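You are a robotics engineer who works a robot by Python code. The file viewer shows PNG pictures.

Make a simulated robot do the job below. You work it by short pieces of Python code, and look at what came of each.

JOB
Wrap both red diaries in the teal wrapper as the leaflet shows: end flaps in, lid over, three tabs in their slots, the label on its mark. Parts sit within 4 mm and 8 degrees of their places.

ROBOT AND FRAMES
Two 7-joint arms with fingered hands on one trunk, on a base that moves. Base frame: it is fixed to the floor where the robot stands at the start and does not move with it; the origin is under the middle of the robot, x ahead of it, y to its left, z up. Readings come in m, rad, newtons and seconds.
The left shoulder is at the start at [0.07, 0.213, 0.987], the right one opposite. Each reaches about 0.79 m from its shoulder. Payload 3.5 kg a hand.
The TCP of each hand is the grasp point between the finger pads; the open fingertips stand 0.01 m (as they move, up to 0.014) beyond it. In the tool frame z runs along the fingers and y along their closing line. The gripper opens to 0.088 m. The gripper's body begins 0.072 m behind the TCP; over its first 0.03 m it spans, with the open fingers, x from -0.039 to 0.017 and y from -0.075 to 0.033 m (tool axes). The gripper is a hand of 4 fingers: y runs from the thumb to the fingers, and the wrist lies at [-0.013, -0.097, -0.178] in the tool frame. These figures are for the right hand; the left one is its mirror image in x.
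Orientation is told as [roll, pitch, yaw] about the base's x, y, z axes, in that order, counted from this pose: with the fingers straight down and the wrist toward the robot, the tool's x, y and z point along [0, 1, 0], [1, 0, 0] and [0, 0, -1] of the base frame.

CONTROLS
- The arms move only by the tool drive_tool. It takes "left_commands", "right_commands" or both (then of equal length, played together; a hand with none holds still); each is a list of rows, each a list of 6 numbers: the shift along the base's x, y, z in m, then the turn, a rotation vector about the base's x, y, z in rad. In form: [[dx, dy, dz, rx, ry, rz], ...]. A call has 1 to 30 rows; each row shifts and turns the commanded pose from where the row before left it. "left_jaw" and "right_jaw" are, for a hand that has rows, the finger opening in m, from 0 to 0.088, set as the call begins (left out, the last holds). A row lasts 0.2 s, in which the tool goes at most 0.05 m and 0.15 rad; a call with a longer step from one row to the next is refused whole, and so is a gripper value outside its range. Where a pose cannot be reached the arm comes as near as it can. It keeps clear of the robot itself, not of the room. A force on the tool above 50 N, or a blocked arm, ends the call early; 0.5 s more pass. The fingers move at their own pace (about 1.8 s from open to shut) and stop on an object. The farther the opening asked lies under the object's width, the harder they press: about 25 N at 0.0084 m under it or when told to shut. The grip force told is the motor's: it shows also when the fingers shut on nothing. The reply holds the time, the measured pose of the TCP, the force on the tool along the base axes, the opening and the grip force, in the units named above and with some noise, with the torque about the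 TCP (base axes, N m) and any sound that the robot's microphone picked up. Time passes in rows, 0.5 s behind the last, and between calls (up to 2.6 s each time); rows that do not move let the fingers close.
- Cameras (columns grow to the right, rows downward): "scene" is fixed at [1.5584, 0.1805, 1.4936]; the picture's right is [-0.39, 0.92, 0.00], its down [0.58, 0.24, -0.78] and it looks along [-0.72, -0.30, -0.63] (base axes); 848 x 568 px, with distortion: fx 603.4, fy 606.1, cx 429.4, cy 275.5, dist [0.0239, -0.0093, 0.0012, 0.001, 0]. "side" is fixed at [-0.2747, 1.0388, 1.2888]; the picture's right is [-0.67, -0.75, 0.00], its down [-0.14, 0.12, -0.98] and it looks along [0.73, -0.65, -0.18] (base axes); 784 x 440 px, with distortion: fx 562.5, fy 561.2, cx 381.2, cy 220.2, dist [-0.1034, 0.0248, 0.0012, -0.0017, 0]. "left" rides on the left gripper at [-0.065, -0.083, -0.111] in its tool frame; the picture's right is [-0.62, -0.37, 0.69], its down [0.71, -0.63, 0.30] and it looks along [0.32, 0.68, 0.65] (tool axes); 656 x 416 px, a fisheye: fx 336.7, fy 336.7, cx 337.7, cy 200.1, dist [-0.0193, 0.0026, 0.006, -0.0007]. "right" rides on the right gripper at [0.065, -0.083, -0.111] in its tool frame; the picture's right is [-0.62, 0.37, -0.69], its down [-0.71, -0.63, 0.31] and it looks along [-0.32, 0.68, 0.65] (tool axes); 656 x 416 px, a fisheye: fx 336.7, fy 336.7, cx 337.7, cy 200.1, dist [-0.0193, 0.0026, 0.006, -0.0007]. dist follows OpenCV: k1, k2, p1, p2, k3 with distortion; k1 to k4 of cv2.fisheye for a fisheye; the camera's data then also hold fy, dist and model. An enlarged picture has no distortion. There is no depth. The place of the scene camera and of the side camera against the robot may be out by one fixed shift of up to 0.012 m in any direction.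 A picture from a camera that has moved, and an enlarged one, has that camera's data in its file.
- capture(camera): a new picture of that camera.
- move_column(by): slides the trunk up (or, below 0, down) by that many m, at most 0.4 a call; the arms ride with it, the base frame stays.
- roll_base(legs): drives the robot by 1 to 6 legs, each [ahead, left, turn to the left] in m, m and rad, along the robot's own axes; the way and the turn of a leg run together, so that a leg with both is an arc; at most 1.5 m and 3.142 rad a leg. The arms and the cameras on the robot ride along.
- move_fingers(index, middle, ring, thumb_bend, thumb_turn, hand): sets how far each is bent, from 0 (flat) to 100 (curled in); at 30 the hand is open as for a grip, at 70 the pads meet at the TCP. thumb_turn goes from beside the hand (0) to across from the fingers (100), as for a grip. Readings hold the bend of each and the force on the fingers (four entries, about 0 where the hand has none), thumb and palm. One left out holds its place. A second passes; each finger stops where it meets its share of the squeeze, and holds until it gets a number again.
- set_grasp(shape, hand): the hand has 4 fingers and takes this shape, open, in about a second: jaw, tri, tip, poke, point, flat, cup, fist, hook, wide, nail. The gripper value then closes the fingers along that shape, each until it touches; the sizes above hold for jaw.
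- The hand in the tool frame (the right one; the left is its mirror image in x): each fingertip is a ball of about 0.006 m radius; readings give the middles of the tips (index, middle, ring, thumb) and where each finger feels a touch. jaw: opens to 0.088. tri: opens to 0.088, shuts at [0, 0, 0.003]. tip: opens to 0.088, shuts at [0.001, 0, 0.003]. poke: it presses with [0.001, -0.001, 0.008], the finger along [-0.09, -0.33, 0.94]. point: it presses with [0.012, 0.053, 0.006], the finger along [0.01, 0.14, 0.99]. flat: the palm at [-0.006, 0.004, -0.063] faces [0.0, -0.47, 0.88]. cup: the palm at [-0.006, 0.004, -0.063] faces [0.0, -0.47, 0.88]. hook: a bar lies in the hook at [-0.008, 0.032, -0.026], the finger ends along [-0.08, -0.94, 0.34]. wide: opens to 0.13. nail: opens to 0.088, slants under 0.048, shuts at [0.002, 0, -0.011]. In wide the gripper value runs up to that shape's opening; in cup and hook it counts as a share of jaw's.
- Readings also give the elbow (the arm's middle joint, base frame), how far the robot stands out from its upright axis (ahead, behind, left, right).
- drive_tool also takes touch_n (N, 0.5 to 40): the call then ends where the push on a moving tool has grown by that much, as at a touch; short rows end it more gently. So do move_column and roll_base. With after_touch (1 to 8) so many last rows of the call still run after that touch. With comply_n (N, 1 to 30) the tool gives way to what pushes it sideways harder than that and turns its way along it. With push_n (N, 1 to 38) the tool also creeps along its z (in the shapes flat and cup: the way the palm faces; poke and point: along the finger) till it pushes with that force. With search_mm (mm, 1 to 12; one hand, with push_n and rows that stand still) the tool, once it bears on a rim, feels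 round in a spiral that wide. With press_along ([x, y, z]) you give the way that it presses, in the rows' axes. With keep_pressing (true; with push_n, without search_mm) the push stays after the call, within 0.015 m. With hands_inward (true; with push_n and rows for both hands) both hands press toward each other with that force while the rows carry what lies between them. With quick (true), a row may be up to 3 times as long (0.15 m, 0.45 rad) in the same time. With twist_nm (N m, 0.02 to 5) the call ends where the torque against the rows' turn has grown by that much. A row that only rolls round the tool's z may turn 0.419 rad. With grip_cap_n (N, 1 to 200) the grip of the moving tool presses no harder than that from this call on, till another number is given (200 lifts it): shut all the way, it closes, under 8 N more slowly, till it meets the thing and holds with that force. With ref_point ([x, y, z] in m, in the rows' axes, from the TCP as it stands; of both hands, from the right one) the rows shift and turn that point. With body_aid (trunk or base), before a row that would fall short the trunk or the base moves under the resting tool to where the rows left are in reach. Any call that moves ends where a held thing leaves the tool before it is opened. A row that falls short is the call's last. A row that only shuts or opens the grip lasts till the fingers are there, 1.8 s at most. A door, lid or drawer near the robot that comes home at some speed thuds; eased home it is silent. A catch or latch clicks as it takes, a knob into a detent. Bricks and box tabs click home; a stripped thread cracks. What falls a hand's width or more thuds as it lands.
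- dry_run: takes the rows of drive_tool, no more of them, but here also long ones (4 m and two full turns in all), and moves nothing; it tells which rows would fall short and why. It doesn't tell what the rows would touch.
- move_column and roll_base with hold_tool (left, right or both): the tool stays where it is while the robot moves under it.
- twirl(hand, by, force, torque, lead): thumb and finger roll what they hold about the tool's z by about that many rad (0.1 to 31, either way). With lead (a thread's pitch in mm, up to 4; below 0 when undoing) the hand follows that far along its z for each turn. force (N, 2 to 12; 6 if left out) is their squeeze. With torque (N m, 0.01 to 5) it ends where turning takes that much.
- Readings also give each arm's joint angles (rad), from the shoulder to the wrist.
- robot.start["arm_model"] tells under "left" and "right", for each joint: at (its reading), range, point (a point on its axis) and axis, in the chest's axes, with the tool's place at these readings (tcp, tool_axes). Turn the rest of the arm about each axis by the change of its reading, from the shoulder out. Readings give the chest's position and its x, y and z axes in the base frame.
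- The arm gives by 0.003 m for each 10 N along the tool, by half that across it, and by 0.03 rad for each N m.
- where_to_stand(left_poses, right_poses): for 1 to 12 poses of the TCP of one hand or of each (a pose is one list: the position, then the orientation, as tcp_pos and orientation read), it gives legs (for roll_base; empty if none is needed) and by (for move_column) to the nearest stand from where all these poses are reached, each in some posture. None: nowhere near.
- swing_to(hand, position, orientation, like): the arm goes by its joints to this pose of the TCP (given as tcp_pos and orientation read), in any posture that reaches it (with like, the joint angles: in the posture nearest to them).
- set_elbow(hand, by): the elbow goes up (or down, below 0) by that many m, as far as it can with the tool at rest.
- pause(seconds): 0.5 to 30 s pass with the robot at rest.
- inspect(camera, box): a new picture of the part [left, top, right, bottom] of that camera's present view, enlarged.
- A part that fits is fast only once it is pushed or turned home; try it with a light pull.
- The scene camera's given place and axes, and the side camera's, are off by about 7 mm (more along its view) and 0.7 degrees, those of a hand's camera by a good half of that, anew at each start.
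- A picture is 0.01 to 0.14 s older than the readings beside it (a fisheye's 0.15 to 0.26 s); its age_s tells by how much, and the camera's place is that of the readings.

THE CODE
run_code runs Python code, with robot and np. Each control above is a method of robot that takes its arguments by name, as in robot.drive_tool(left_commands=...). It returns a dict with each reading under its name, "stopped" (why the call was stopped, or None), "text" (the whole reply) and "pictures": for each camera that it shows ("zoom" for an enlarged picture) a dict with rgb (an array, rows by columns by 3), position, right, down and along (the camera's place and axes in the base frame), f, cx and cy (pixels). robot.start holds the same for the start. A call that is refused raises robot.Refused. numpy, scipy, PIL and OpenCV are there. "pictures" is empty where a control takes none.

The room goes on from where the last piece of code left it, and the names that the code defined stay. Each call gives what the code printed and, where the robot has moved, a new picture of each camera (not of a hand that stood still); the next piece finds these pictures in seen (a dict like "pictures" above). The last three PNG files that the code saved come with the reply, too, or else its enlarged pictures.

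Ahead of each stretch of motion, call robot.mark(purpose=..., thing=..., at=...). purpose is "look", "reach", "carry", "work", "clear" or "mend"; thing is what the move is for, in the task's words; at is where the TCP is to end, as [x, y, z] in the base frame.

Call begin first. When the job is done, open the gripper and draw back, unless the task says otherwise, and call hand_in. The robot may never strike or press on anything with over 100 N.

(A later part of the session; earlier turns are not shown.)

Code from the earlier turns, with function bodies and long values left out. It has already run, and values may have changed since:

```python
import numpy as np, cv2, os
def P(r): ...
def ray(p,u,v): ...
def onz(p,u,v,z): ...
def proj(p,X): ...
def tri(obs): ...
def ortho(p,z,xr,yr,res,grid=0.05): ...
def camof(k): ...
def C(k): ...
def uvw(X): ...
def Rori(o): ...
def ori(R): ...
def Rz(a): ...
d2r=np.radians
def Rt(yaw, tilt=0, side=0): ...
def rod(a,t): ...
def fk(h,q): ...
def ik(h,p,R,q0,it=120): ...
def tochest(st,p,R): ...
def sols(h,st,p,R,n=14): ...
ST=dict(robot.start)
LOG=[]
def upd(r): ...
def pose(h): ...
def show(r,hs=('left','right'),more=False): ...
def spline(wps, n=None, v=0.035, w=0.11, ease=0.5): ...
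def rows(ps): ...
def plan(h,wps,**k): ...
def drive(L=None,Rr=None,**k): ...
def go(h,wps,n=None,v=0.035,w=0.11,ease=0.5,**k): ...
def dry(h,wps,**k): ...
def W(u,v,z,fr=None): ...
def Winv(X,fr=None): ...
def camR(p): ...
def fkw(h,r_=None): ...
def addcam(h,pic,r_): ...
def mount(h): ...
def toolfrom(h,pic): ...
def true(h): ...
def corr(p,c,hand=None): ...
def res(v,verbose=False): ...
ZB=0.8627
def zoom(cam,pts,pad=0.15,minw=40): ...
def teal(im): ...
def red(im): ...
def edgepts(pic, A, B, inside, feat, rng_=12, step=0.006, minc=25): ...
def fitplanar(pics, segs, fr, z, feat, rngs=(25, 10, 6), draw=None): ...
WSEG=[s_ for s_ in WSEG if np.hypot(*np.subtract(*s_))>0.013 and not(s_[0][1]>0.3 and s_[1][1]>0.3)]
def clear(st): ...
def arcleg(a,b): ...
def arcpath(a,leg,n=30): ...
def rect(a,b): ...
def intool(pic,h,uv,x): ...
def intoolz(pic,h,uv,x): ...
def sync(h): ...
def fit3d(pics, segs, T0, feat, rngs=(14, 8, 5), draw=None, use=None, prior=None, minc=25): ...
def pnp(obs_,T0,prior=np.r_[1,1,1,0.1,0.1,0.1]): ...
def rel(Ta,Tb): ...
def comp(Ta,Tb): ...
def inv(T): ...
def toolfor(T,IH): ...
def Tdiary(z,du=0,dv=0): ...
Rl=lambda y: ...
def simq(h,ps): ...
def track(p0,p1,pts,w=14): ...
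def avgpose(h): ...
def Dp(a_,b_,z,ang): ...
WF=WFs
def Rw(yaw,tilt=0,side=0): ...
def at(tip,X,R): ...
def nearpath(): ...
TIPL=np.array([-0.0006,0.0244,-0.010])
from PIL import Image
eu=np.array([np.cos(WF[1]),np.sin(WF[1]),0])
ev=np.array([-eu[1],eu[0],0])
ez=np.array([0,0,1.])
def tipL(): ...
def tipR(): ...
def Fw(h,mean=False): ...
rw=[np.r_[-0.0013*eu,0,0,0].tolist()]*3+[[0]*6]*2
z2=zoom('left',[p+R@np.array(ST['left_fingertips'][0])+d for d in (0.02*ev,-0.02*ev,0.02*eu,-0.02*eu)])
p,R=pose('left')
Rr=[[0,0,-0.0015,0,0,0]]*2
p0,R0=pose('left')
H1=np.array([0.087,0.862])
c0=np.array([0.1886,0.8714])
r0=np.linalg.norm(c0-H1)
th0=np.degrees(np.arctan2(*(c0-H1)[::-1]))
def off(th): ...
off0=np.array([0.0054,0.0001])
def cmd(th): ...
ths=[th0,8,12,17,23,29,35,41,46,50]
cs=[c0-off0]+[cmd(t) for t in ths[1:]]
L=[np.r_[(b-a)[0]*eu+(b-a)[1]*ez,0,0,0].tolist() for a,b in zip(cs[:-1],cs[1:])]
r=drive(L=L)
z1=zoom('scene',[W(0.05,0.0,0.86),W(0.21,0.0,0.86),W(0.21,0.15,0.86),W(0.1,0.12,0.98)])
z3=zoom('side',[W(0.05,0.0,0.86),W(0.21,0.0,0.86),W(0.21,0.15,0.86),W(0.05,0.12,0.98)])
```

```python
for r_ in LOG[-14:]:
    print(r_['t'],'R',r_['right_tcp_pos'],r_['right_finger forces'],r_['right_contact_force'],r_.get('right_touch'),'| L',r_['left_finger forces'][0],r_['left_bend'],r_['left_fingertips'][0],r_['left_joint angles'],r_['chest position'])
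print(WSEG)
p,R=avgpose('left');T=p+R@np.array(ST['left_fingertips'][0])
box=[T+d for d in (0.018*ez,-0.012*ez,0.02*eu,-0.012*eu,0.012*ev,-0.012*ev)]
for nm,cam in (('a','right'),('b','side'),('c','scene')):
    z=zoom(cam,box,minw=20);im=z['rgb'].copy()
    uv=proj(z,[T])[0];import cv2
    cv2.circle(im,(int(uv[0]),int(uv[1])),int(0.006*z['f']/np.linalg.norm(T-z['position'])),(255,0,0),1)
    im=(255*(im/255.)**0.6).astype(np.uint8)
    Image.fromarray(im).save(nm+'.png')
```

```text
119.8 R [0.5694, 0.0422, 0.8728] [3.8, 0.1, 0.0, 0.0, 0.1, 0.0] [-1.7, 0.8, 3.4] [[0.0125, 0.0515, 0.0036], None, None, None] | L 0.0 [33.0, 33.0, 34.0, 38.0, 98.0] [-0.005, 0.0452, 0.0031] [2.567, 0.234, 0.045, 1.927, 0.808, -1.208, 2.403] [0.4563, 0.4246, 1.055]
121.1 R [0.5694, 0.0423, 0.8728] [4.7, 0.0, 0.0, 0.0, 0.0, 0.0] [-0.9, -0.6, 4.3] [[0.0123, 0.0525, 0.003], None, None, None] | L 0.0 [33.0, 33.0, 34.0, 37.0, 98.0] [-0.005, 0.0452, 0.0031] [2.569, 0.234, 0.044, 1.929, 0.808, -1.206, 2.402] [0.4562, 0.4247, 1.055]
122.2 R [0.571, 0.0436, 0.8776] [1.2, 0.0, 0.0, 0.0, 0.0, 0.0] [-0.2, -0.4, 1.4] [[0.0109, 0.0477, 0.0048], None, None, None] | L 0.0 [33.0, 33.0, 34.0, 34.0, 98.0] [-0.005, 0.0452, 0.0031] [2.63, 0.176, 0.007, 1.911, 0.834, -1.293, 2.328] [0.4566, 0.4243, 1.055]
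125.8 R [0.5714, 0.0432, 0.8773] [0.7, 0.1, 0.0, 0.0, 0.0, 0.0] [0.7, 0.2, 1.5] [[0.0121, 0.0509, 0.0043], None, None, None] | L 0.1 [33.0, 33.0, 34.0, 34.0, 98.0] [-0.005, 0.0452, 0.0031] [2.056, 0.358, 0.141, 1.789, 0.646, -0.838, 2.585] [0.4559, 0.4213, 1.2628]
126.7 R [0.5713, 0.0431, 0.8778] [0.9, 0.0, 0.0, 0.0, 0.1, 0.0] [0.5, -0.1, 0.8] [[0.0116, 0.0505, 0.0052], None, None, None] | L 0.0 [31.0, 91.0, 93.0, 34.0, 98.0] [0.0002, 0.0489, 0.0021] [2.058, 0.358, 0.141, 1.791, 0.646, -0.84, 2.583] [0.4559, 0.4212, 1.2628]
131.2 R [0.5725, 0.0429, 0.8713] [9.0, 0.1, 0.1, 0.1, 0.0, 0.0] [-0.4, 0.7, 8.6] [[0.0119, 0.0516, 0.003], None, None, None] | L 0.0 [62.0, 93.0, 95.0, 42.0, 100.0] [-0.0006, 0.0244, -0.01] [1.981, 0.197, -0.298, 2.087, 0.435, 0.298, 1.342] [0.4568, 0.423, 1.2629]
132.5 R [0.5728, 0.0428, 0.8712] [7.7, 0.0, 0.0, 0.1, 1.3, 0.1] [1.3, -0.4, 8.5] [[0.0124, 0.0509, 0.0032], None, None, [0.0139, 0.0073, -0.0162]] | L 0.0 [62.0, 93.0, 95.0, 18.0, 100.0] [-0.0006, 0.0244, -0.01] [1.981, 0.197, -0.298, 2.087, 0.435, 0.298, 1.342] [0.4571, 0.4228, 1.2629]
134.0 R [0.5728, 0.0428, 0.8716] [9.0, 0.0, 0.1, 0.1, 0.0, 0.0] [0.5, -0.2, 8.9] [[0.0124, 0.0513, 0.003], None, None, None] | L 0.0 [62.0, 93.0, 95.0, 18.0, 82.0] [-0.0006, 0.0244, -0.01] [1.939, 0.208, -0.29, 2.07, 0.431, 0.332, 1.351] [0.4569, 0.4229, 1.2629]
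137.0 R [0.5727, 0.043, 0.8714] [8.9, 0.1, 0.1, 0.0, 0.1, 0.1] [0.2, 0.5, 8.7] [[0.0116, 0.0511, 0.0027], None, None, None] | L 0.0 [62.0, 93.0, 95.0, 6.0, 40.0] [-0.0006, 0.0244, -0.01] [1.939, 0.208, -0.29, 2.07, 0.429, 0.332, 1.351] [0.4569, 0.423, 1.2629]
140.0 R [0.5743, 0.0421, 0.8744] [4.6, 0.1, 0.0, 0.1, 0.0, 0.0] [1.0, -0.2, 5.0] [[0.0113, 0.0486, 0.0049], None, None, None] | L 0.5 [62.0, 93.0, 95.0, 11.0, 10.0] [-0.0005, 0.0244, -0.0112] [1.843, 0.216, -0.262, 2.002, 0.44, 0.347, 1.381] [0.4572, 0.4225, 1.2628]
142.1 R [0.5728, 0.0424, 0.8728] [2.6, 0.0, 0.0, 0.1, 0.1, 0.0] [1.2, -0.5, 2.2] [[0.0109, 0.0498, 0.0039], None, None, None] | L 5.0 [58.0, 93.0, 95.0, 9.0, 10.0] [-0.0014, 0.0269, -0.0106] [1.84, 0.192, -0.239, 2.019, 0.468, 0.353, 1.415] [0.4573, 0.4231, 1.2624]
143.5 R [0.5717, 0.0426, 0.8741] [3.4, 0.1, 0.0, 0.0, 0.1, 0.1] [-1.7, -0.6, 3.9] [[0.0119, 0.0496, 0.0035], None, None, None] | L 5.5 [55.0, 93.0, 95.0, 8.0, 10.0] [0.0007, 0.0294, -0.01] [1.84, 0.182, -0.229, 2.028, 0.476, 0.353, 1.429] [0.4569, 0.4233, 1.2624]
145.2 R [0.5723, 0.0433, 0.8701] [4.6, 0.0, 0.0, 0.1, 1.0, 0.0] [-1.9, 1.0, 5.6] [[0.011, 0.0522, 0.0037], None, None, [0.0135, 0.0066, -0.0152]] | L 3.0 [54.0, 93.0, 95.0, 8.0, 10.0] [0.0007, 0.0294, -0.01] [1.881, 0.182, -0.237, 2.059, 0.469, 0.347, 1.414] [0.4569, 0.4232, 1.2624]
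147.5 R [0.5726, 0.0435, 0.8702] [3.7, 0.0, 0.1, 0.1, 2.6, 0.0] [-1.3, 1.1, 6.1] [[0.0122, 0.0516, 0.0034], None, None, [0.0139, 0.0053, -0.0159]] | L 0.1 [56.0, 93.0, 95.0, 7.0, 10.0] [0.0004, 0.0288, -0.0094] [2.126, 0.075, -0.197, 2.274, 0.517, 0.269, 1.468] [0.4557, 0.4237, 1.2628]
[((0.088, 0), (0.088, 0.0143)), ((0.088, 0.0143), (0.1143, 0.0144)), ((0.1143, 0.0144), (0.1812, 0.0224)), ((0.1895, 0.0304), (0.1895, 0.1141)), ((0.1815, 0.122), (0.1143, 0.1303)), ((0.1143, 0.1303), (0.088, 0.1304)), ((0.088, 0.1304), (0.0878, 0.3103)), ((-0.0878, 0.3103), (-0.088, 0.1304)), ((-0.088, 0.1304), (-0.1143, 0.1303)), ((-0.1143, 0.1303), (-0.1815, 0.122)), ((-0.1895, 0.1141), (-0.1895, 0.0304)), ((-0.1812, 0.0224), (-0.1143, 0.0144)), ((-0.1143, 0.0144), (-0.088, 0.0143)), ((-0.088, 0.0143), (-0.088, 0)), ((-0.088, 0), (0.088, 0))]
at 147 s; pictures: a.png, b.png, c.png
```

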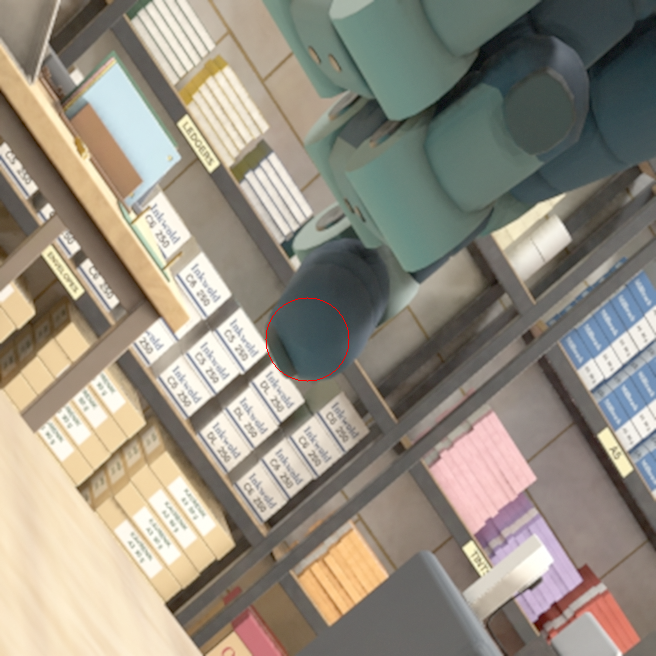

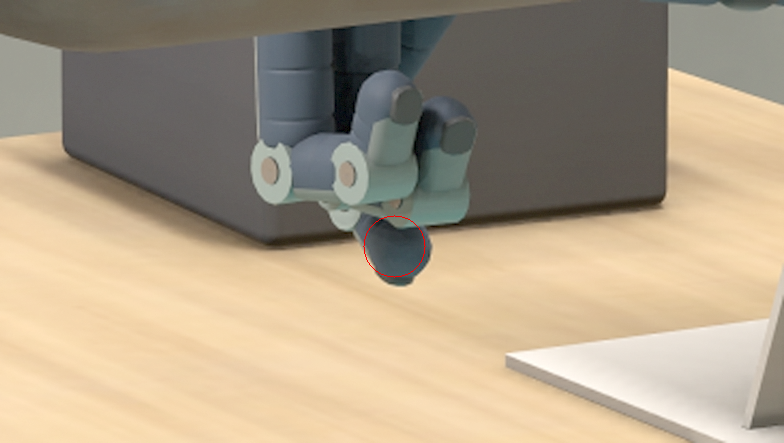

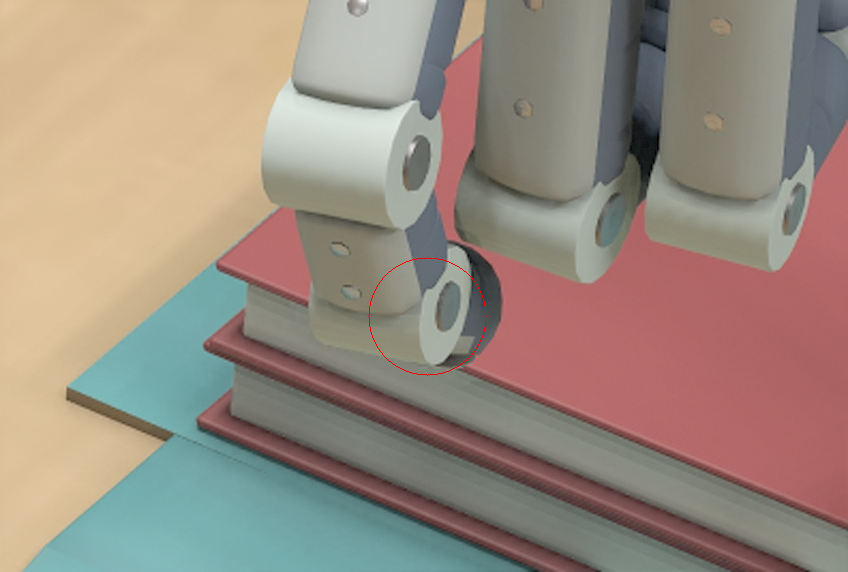

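```python
pics=[zoom('scene',[W(0.08,-0.01,0.86),W(0.2,0.0,0.86),W(0.2,0.14,0.86),W(0.08,0.14,0.86)]),zoom('scene',[W(-0.09,0.13,0.86),W(0.09,0.13,0.86),W(0.09,0.32,0.86),W(-0.09,0.32,0.86)])]
segs=[WSEG[i] for i in (0,1,2,3,4,5,6,7)]
WF2=fitplanar(pics,segs,WF,ZB,teal,rngs=(12,8,5),draw='a.png')
print(Winv(np.r_[WF2[0],0]),np.degrees(WF2[1]-WF[1]),Winv(W(0.1895,0.07,0,WF2)))
robot.mark(purpose='mend',thing='far end flap of the wrapper',at=at(TIPL,W(0.197,0.068,0.867),Rw(0,-4))[0].tolist())
r=upd(robot.move_fingers(middle=0,hand='left'));print(r['t'],ST['left_fingertips'],ST['left_bend'])
```

```text
fit [ 0.6386 -0.0283] -14.93 n 110 med 0.17 per edge {0: (2, -1.0), 1: (4, 0.5), 2: (11, 0.1), 3: (13, 0.2), 4: (13, 0.0), 5: (8, 0.3), 6: (30, 0.0), 7: (29, 0.1)}
[-0.0031  0.0007  0.    ] -0.01708104357389736 [0.1864 0.0706 0.    ]
148.8 [[0.0, 0.0295, -0.0096], [0.0082, 0.0006, -0.0271], [0.0194, -0.0056, -0.046], [-0.0885, -0.0421, -0.0636]] [55.0, 84.0, 95.0, 6.0, 10.0]
at 149 s; pictures: scene, right, side, a.png
```

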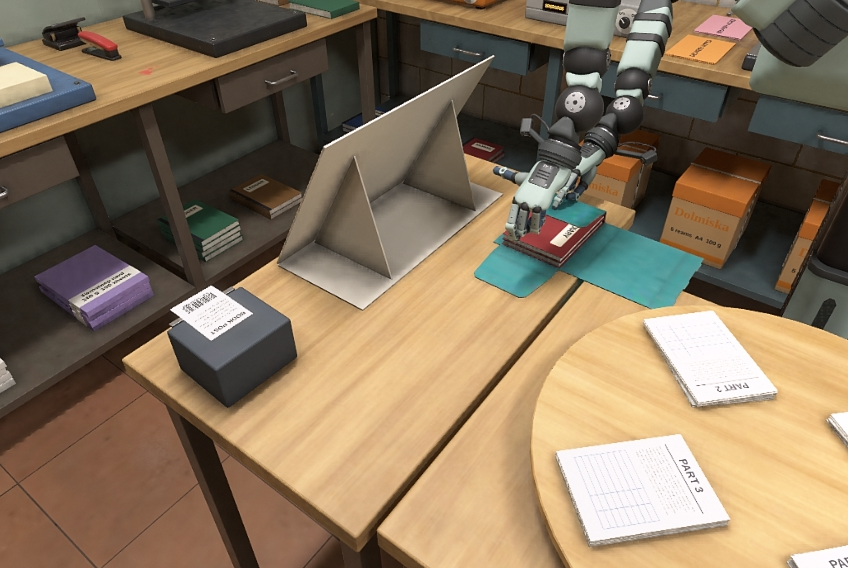

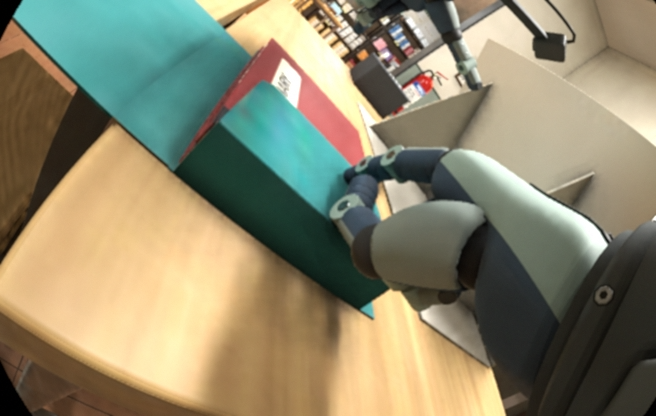

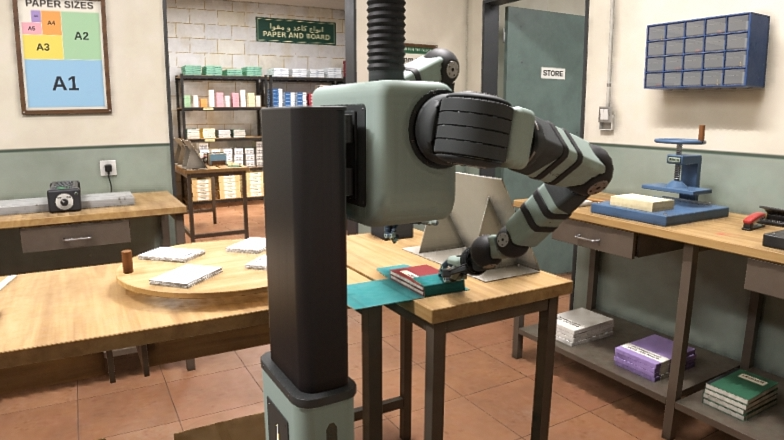

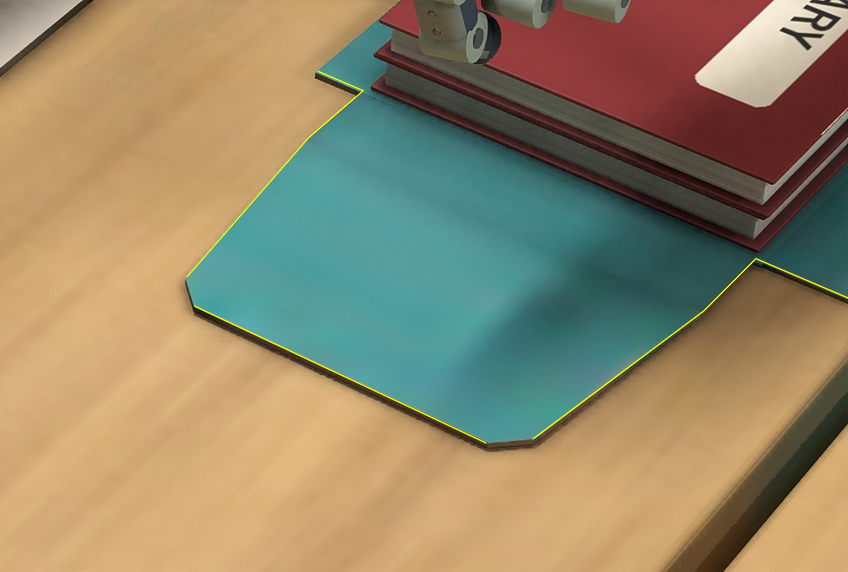

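```python
WFold=WF;WF=WF2
eu=np.array([np.cos(WF[1]),np.sin(WF[1]),0]);ev=np.array([-eu[1],eu[0],0])
TIPL=np.array([0.0003,0.0293,-0.0096])
p,R=avgpose('left');ST['left_tcp_pos']=p.tolist()
r=go('left',[at(TIPL,W(0.185,0.072,0.925),Rw(0,-2)),at(TIPL,W(0.197,0.068,0.892),Rw(0,-4))],n=12,grip_cap_n=200)
show(r);print(tipL(),ST['left_fingertips'],ST['left_bend'])
```

```text
t 151.7 stopped: None
left p [0.8186, -0.0063, 0.8833] o [0.1, 3.8, -14.8] F [-0.2, 0.9, 0.6] w 0.109 g 0.0 ff [0.1, 0.1, 0.1, 0.0, 0.1, 0.1]
right p [0.5734, 0.0412, 0.8723] o [0.2, -22.3, -27.2] F [0.1, 0.1, 6.7] w 0.0806 g 0.0 ff [5.3, 0.1, 0.0, 0.0, 0.6, 0.0]
  >> right_touch: [[0.0121, 0.0514, 0.0031], -, -, [0.0143, 0.0055, -0.016]]
  >> left joints allow a turn about the tool's z of: [4.887, -2.967]
[0.1959 0.0681 0.891 ] [[0.0004, 0.0277, -0.0095], [0.0091, 0.0723, -0.007], [0.0194, -0.0056, -0.046], [-0.0885, -0.0421, -0.0636]] [57.0, 14.0, 95.0, 11.0, 11.0]
at 152 s; pictures: scene, left, side
```

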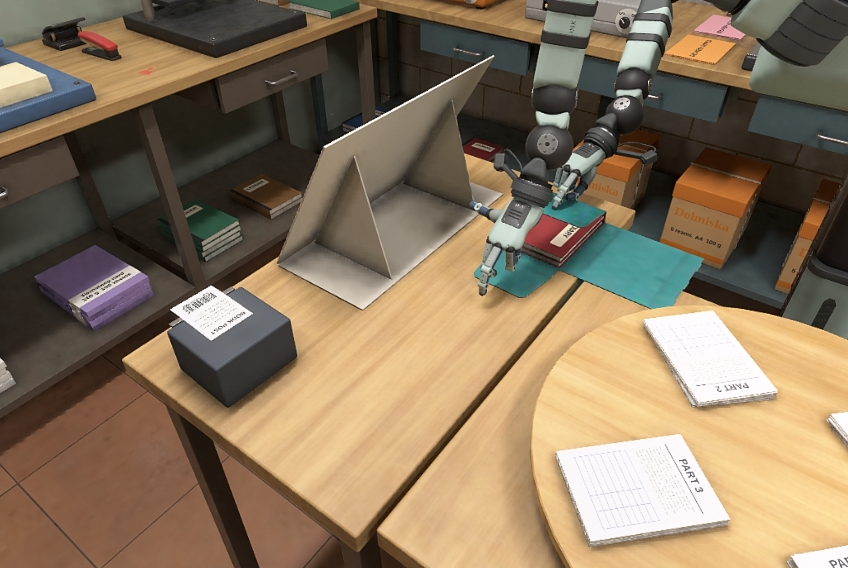

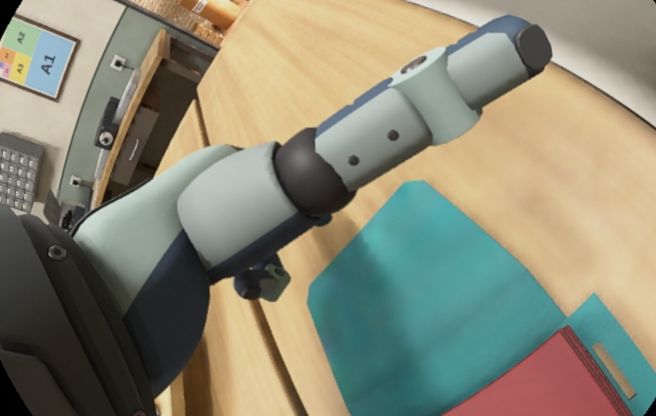

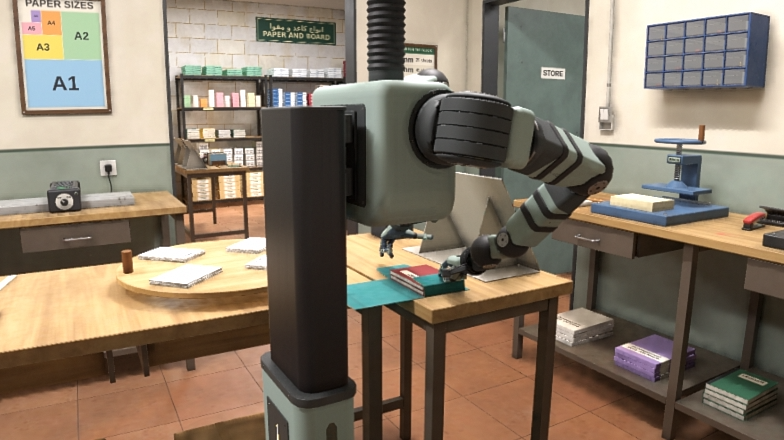

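```python
TIPL=np.array([0.0004,0.0282,-0.0096])
p,R=avgpose('left');ST['left_tcp_pos']=p.tolist()
L=plan('left',[at(TIPL,W(0.197,0.068,0.868),Rw(0,-4))],n=5)
r=drive(L=L,Rr=[[0,0,-0.001,0,0,0]])
show(r);print(tipL(),ST['left_fingertips'],ST['left_bend'])
p,R=avgpose('left');print('middle',Winv(p+R@np.array(ST['left_fingertips'][1])))
if ST['left_finger forces'][1]<0.4:
    du=0.1905-tipL()[0];print(du)
    rw=[[0]*6]*2+[np.r_[du/4*eu,0,0,0].tolist()]*4+[[0]*6]*1
    r=drive(L=rw,push_n=2.5,grip_cap_n=5)
    show(r);print(tipL(),Fw('left'),Fw('right'),ST['left_fingertips'],ST['left_bend'])
z1=zoom('scene',[W(0.17,0.04,0.86),W(0.21,0.04,0.86),W(0.21,0.12,0.86),W(0.17,0.12,0.88)])
Image.fromarray(z1['rgb']).save('a.png')
z3=zoom('side',[W(0.17,0.04,0.86),W(0.26,0.04,0.86),W(0.26,0.12,0.86),W(0.17,0.12,0.88)])
Image.fromarray(z3['rgb']).save('c.png')
```

```text
t 153.2 stopped: None
left p [0.8195, -0.0062, 0.8611] o [0.1, 3.8, -14.8] F [0.2, 0.0, 0.3] w 0.109 g 0.1 ff [0.0, 0.0, 0.0, 0.1, 0.0, 0.0]
right p [0.5729, 0.0412, 0.8721] o [0.3, -22.3, -27.2] F [0.5, -0.5, 6.4] w 0.0001 g 0.1 ff [5.5, 0.1, 0.0, 0.0, 1.4, 0.1]
  >> right_touch: [[0.0126, 0.0513, 0.003], -, -, [0.0147, 0.0058, -0.0157]]
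  >> left joints allow a turn about the tool's z of: [4.887, -2.967]
  >> right joints allow a turn about the tool's z of: [1.745, -1.571]
[0.1959 0.0683 0.8688] [[0.0004, 0.0277, -0.0095], [0.0089, 0.0883, -0.0163], [0.0194, -0.0056, -0.046], [-0.0885, -0.0421, -0.0636]] [57.0, 1.0, 95.0, 11.0, 11.0]
middle [0.2568 0.0771 0.8716]
-0.005399999999999988
t 155.0 stopped: None
left p [0.8154, -0.0055, 0.8604] o [0.1, 3.7, -14.7] F [3.4, 0.1, 4.0] w 0.1107 g 2.2 ff [5.0, 0.0, 0.0, 0.0, 0.1, 0.0]
right p [0.5729, 0.0415, 0.8724] o [0.2, -22.4, -27.2] F [-0.3, 0.4, 7.3] w 0.0001 g 0.0 ff [5.6, 0.1, 0.0, 0.0, 1.7, 0.0]
  >> left_touch: [[0.0006, 0.0277, -0.0037], -, -, -]
  >> right_touch: [[0.0123, 0.0526, 0.0029], -, -, [0.0132, 0.0062, -0.016]]
  >> left joints allow a turn about the tool's z of: [4.887, -2.967]
[0.1954 0.0658 0.866 ] [3.26 0.97 4.  ] [-0.39  0.31  7.3 ] [[-0.0012, 0.0305, -0.0085], [0.0089, 0.0883, -0.0163], [0.0194, -0.0056, -0.046], [-0.0885, -0.0421, -0.0636]] [54.0, 0.0, 95.0, 11.0, 11.0]
at 155 s; pictures: scene, right, left, side, a.png, c.png
```

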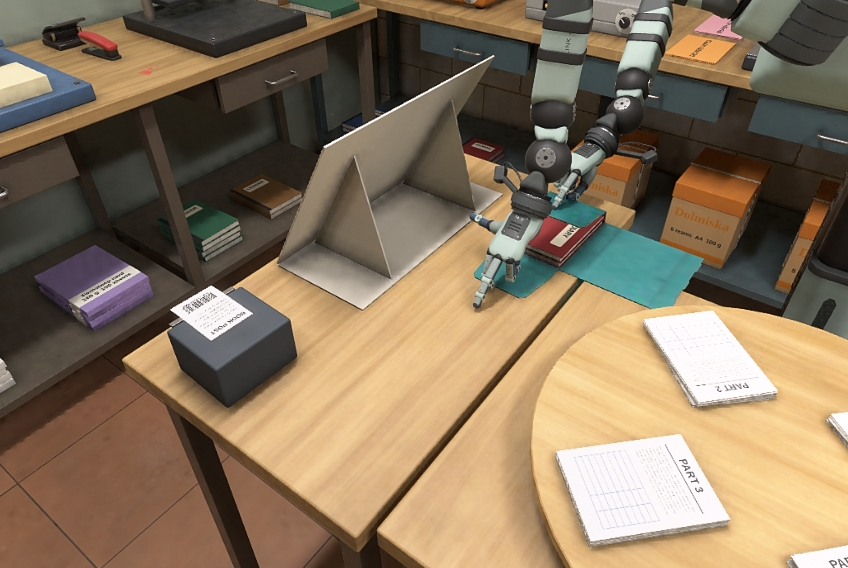

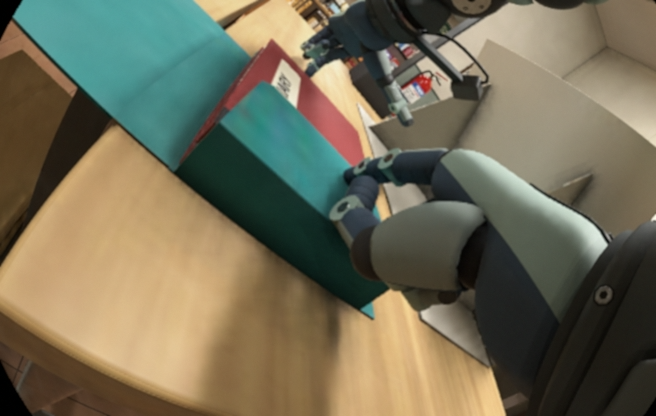

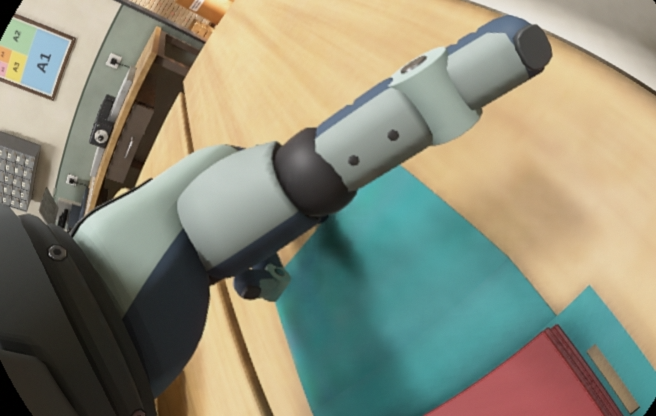

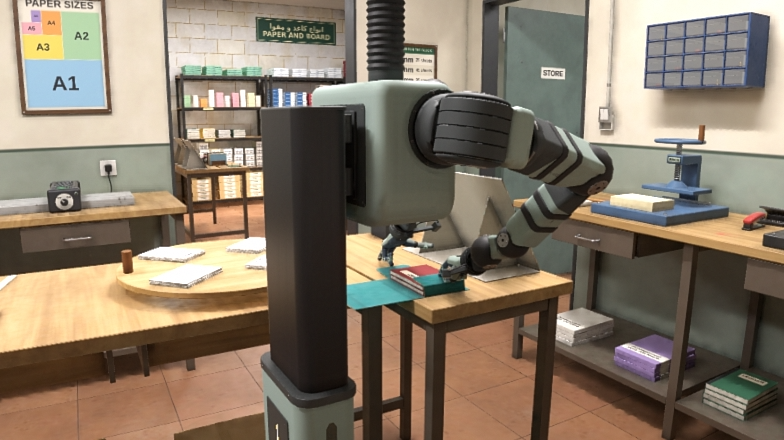

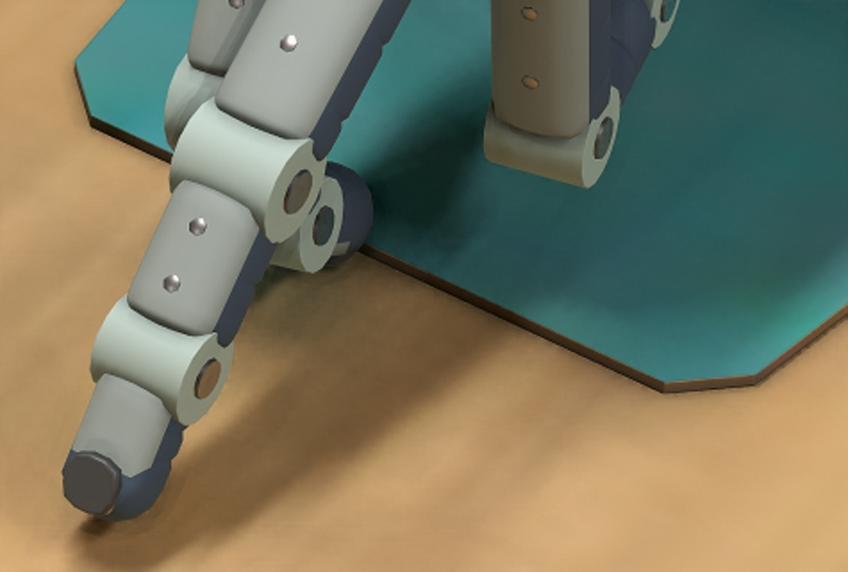

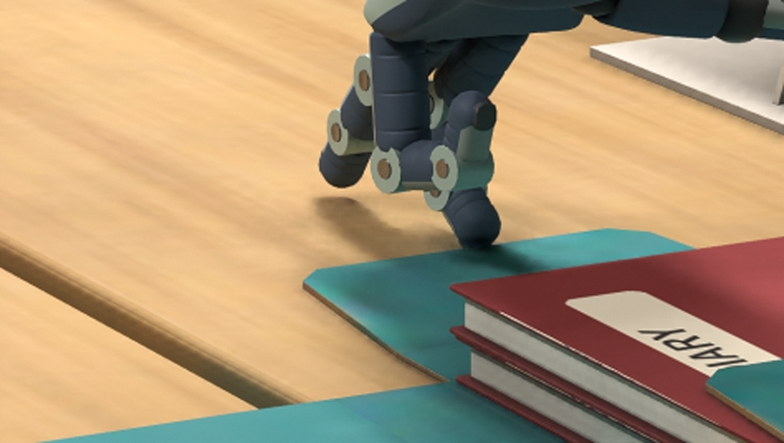

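```python
rw=[np.r_[-0.0013*eu,0,0,0].tolist()]*3+[[0]*6]*2
r=drive(L=rw,push_n=2.5)
show(r);print(tipL(),Fw('left',1),Fw('right',1),ST['left_fingertips'],ST['left_bend'])
z1=zoom('scene',[W(0.17,0.04,0.86),W(0.21,0.04,0.86),W(0.21,0.12,0.86),W(0.17,0.12,0.88)])
Image.fromarray(z1['rgb']).save('a.png')
```

```text
t 156.3 stopped: None
left p [0.8118, -0.0044, 0.8598] o [0.1, 3.8, -14.8] F [2.2, -1.6, 2.5] w 0.1128 g 2.2 ff [4.0, 0.1, 0.1, 0.1, 0.1, 0.1]
right p [0.573, 0.0413, 0.8722] o [0.3, -22.4, -27.2] F [0.7, -0.3, 7.5] w 0.0807 g 0.0 ff [5.3, 0.0, 0.0, 0.1, 2.0, 0.0]
  >> left_mean force: [3.2, -1.54, 1.71]
  >> left_touch: [[0.0024, 0.0325, -0.004], -, -, -]
  >> right_mean force: [-0.88, 0.4, 7.18]
  >> right_touch: [[0.0119, 0.0515, 0.0033], -, -, [0.0138, 0.0054, -0.0158]]
  >> left joints allow a turn about the tool's z of: [4.887, -2.967]
[0.1944 0.0664 0.8669] [ 3.49 -0.66  1.71] [-0.95  0.16  7.18] [[-0.0004, 0.0337, -0.0093], [0.0089, 0.0883, -0.0163], [0.0194, -0.0056, -0.046], [-0.0885, -0.0421, -0.0636]] [50.0, 0.0, 95.0, 11.0, 11.0]
at 156 s; pictures: scene, right, left, side, a.png
```

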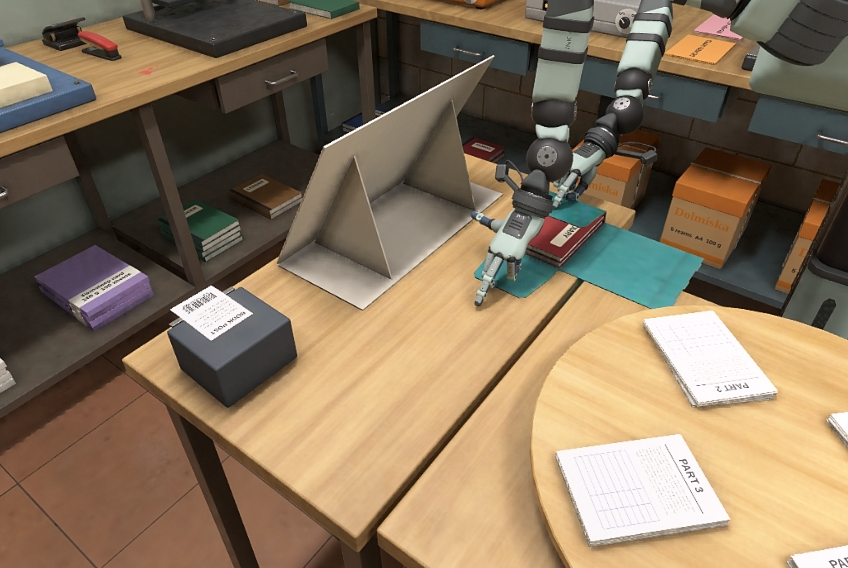

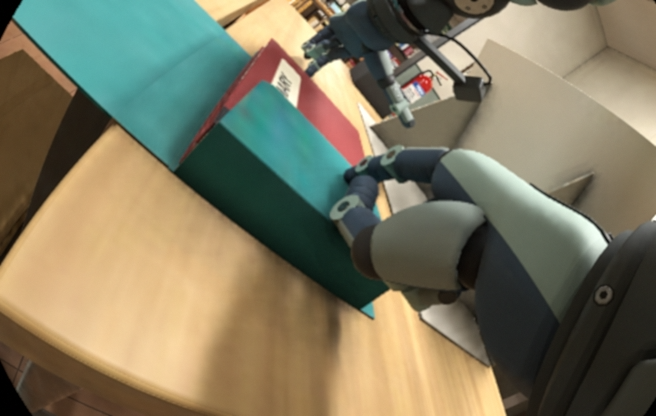

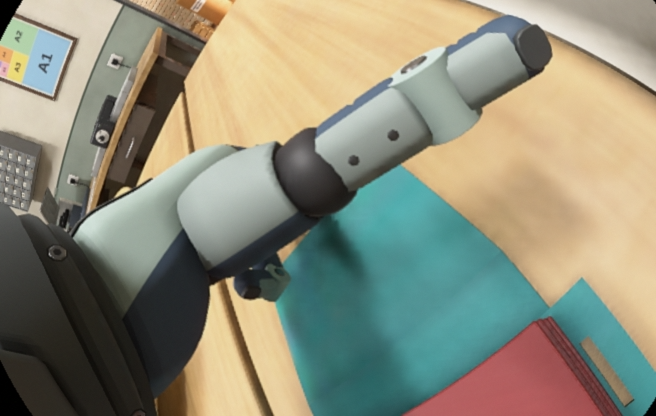

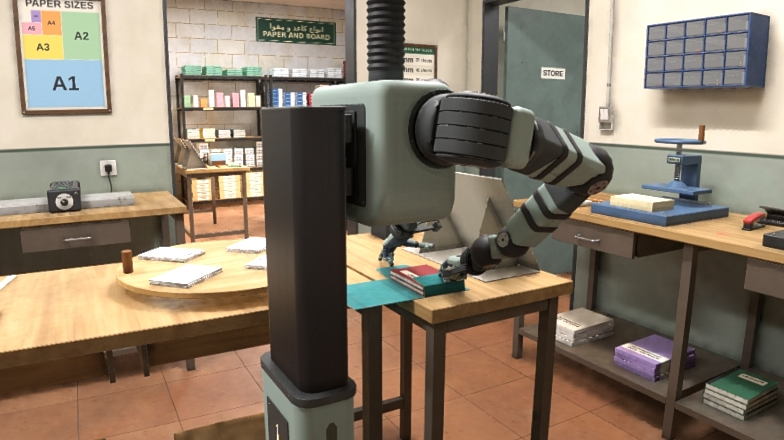

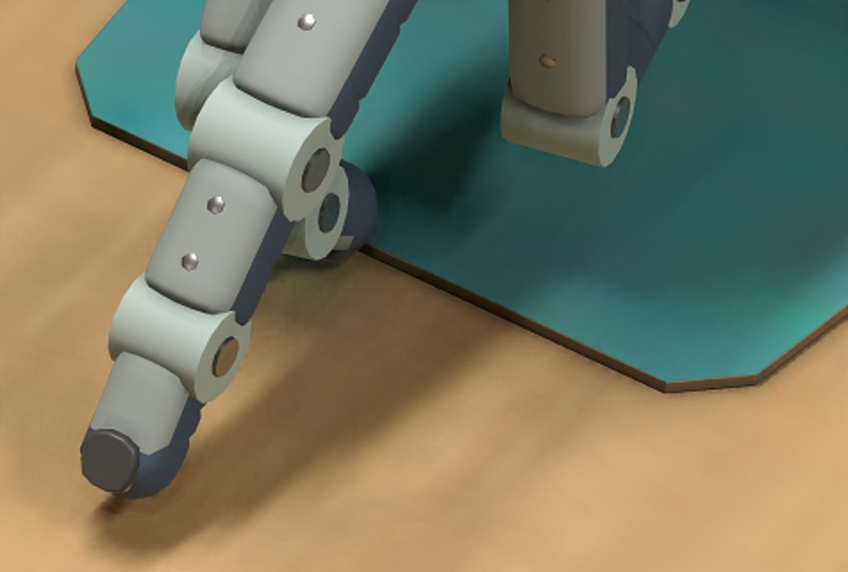

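```python
hs=np.array([0,2,4.5,7.5,10.7,13.8,16.5])/1000;us=-(hs**2/0.2+np.array([0,0.3,0.6,0.9,1.2,1.5,1.8])/1000)
L=[np.r_[a*eu+b*ez,0,0,0].tolist() for a,b in zip(np.diff(us),np.diff(hs))]
p,R=pose('left');robot.mark(purpose='work',thing='far end flap of the wrapper',at=(p+np.sum(L,0)[:3]).tolist())
r=drive(L=L)
show(r);print(tipL(),Fw('left'),Fw('right'),ST['left_fingertips'],ST['left_bend'])
if ST['left_finger forces'][0]>0.8:
    r=upd(robot.move_fingers(middle=52,hand='left'));show(r);print(ST['left_fingertips'],ST['left_bend'])
z1=zoom('scene',[W(0.15,0.02,0.86),W(0.22,0.02,0.86),W(0.22,0.13,0.86),W(0.15,0.13,0.89)])
Image.fromarray(z1['rgb']).save('a.png')
z3=zoom('side',[W(0.12,0.04,0.86),W(0.24,0.04,0.86),W(0.24,0.12,0.86),W(0.12,0.12,0.9)])
Image.fromarray(z3['rgb']).save('c.png')
```

```text
t 157.9 stopped: None
left p [0.807, -0.0033, 0.8734] o [0.1, 4.1, -14.8] F [-0.7, 0.6, -0.1] w 0.1147 g 0.2 ff [0.1, 0.0, 0.1, 0.0, 0.0, 0.1]
right p [0.5731, 0.0412, 0.8724] o [0.2, -22.6, -27.2] F [-0.3, -0.4, 6.8] w 0.0 g 0.1 ff [6.1, 0.0, 0.0, 0.0, 1.3, 0.0]
  >> right_touch: [[0.0112, 0.0503, 0.0029], -, -, [0.0148, 0.0059, -0.0155]]
  >> left joints allow a turn about the tool's z of: [4.887, -2.967]
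[0.1915 0.0682 0.8803] [-0.83  0.4  -0.1 ] [-0.19 -0.46  6.8 ] [[0.001, 0.0356, -0.009], [0.0089, 0.0883, -0.0163], [0.0194, -0.0056, -0.046], [-0.0885, -0.0421, -0.0636]] [47.0, 0.0, 95.0, 11.0, 11.0]
at 158 s; pictures: scene, right, left, side, a.png, c.png
```

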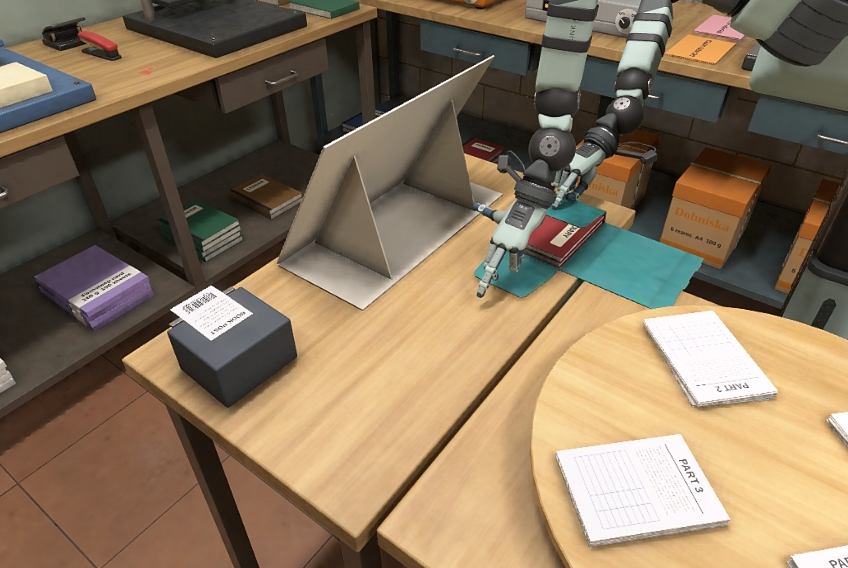

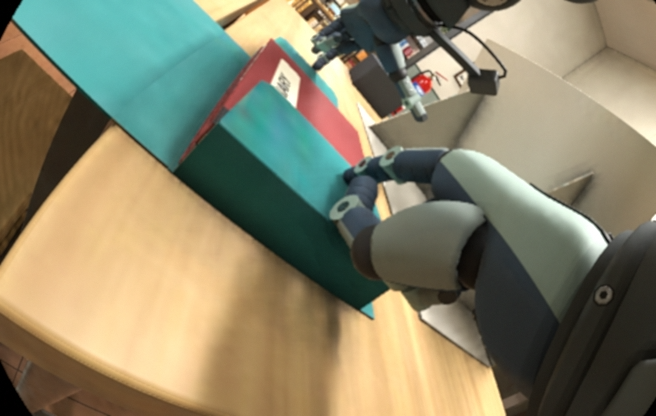

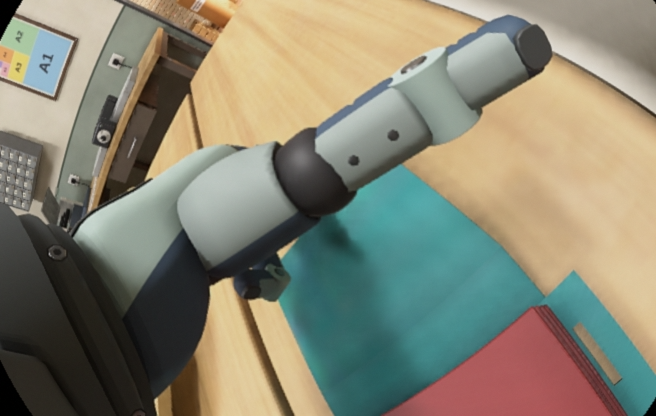

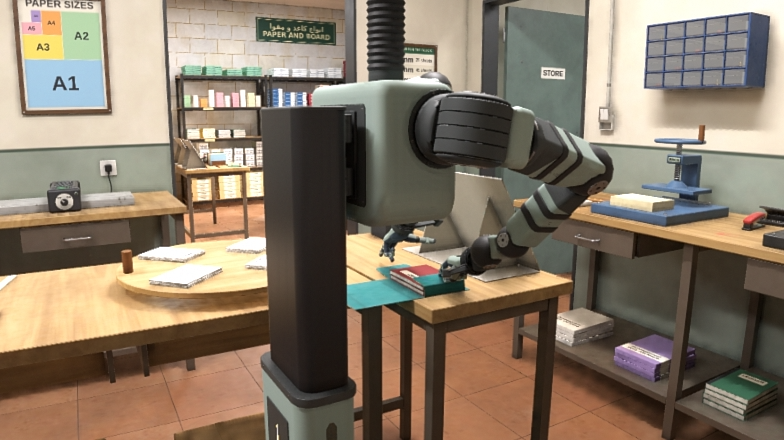

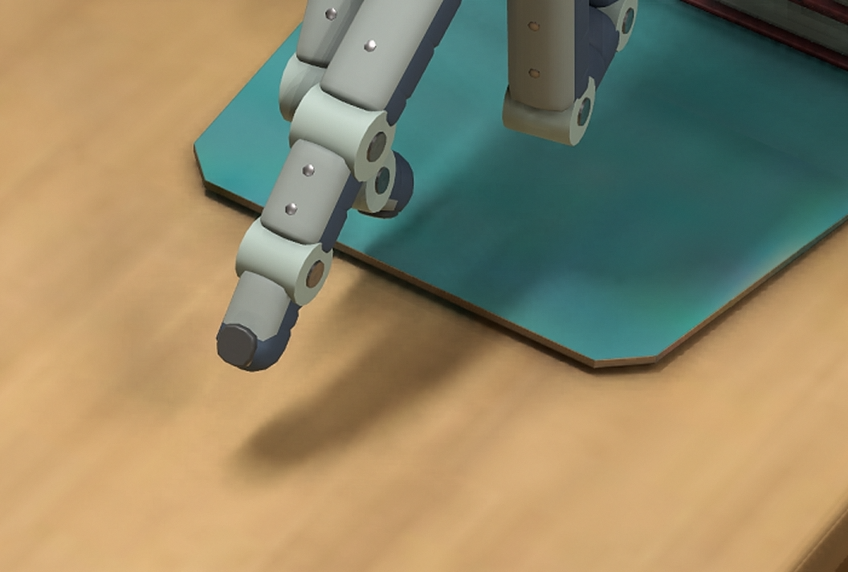

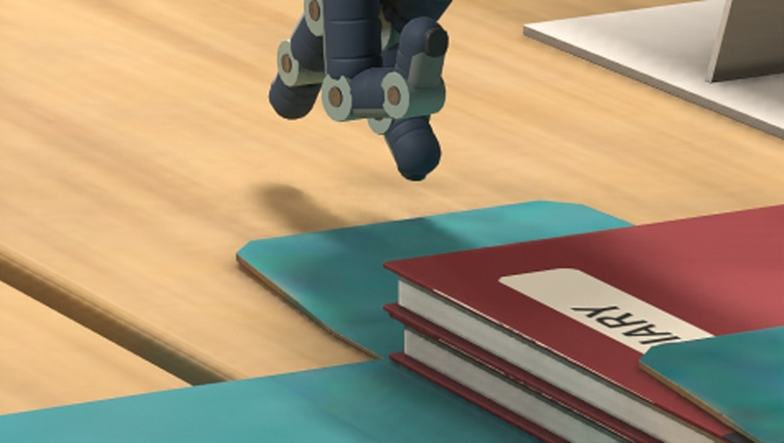

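```python
old=z1
z1=zoom('scene',[W(0.15,0.02,0.86),W(0.22,0.02,0.86),W(0.22,0.13,0.86),W(0.15,0.13,0.89)])
def outline(z,fr=None):
    im=z['rgb'].copy()
    for a,b in [WSEG[i] for i in (1,2,3,4,5)]:
        q=proj(z,[W(*a,ZB),W(*b,ZB)]);cv2.line(im,tuple((q[0]*16).astype(int)),tuple((q[1]*16).astype(int)),(255,255,0),1,cv2.LINE_AA,4)
    return im
Image.fromarray(outline(z1)).save('a.png');Image.fromarray(outline(old)).save('b.png')
q=proj(z1,[W(0.1895,0.1141,ZB),W(0.1895,0.1141,ZB+0.005)]);print(q, z1.get('age_s'), old.get('age_s'),seen['right'].get('age_s'),seen['left'].get('age_s'))
pr=robot.capture(camera='right')['pictures']['right']
Image.fromarray(np.hstack([seen['right']['rgb'][:200,200:450],pr['rgb'][:200,200:450]])).resize((1500,600)).save('c.png')
```

```text
[[589.33159368 365.479012  ]
 [591.8865283  344.30357071]] 0.089 0.089 0.178 0.192
at 158 s; pictures: a.png, b.png, c.png
```

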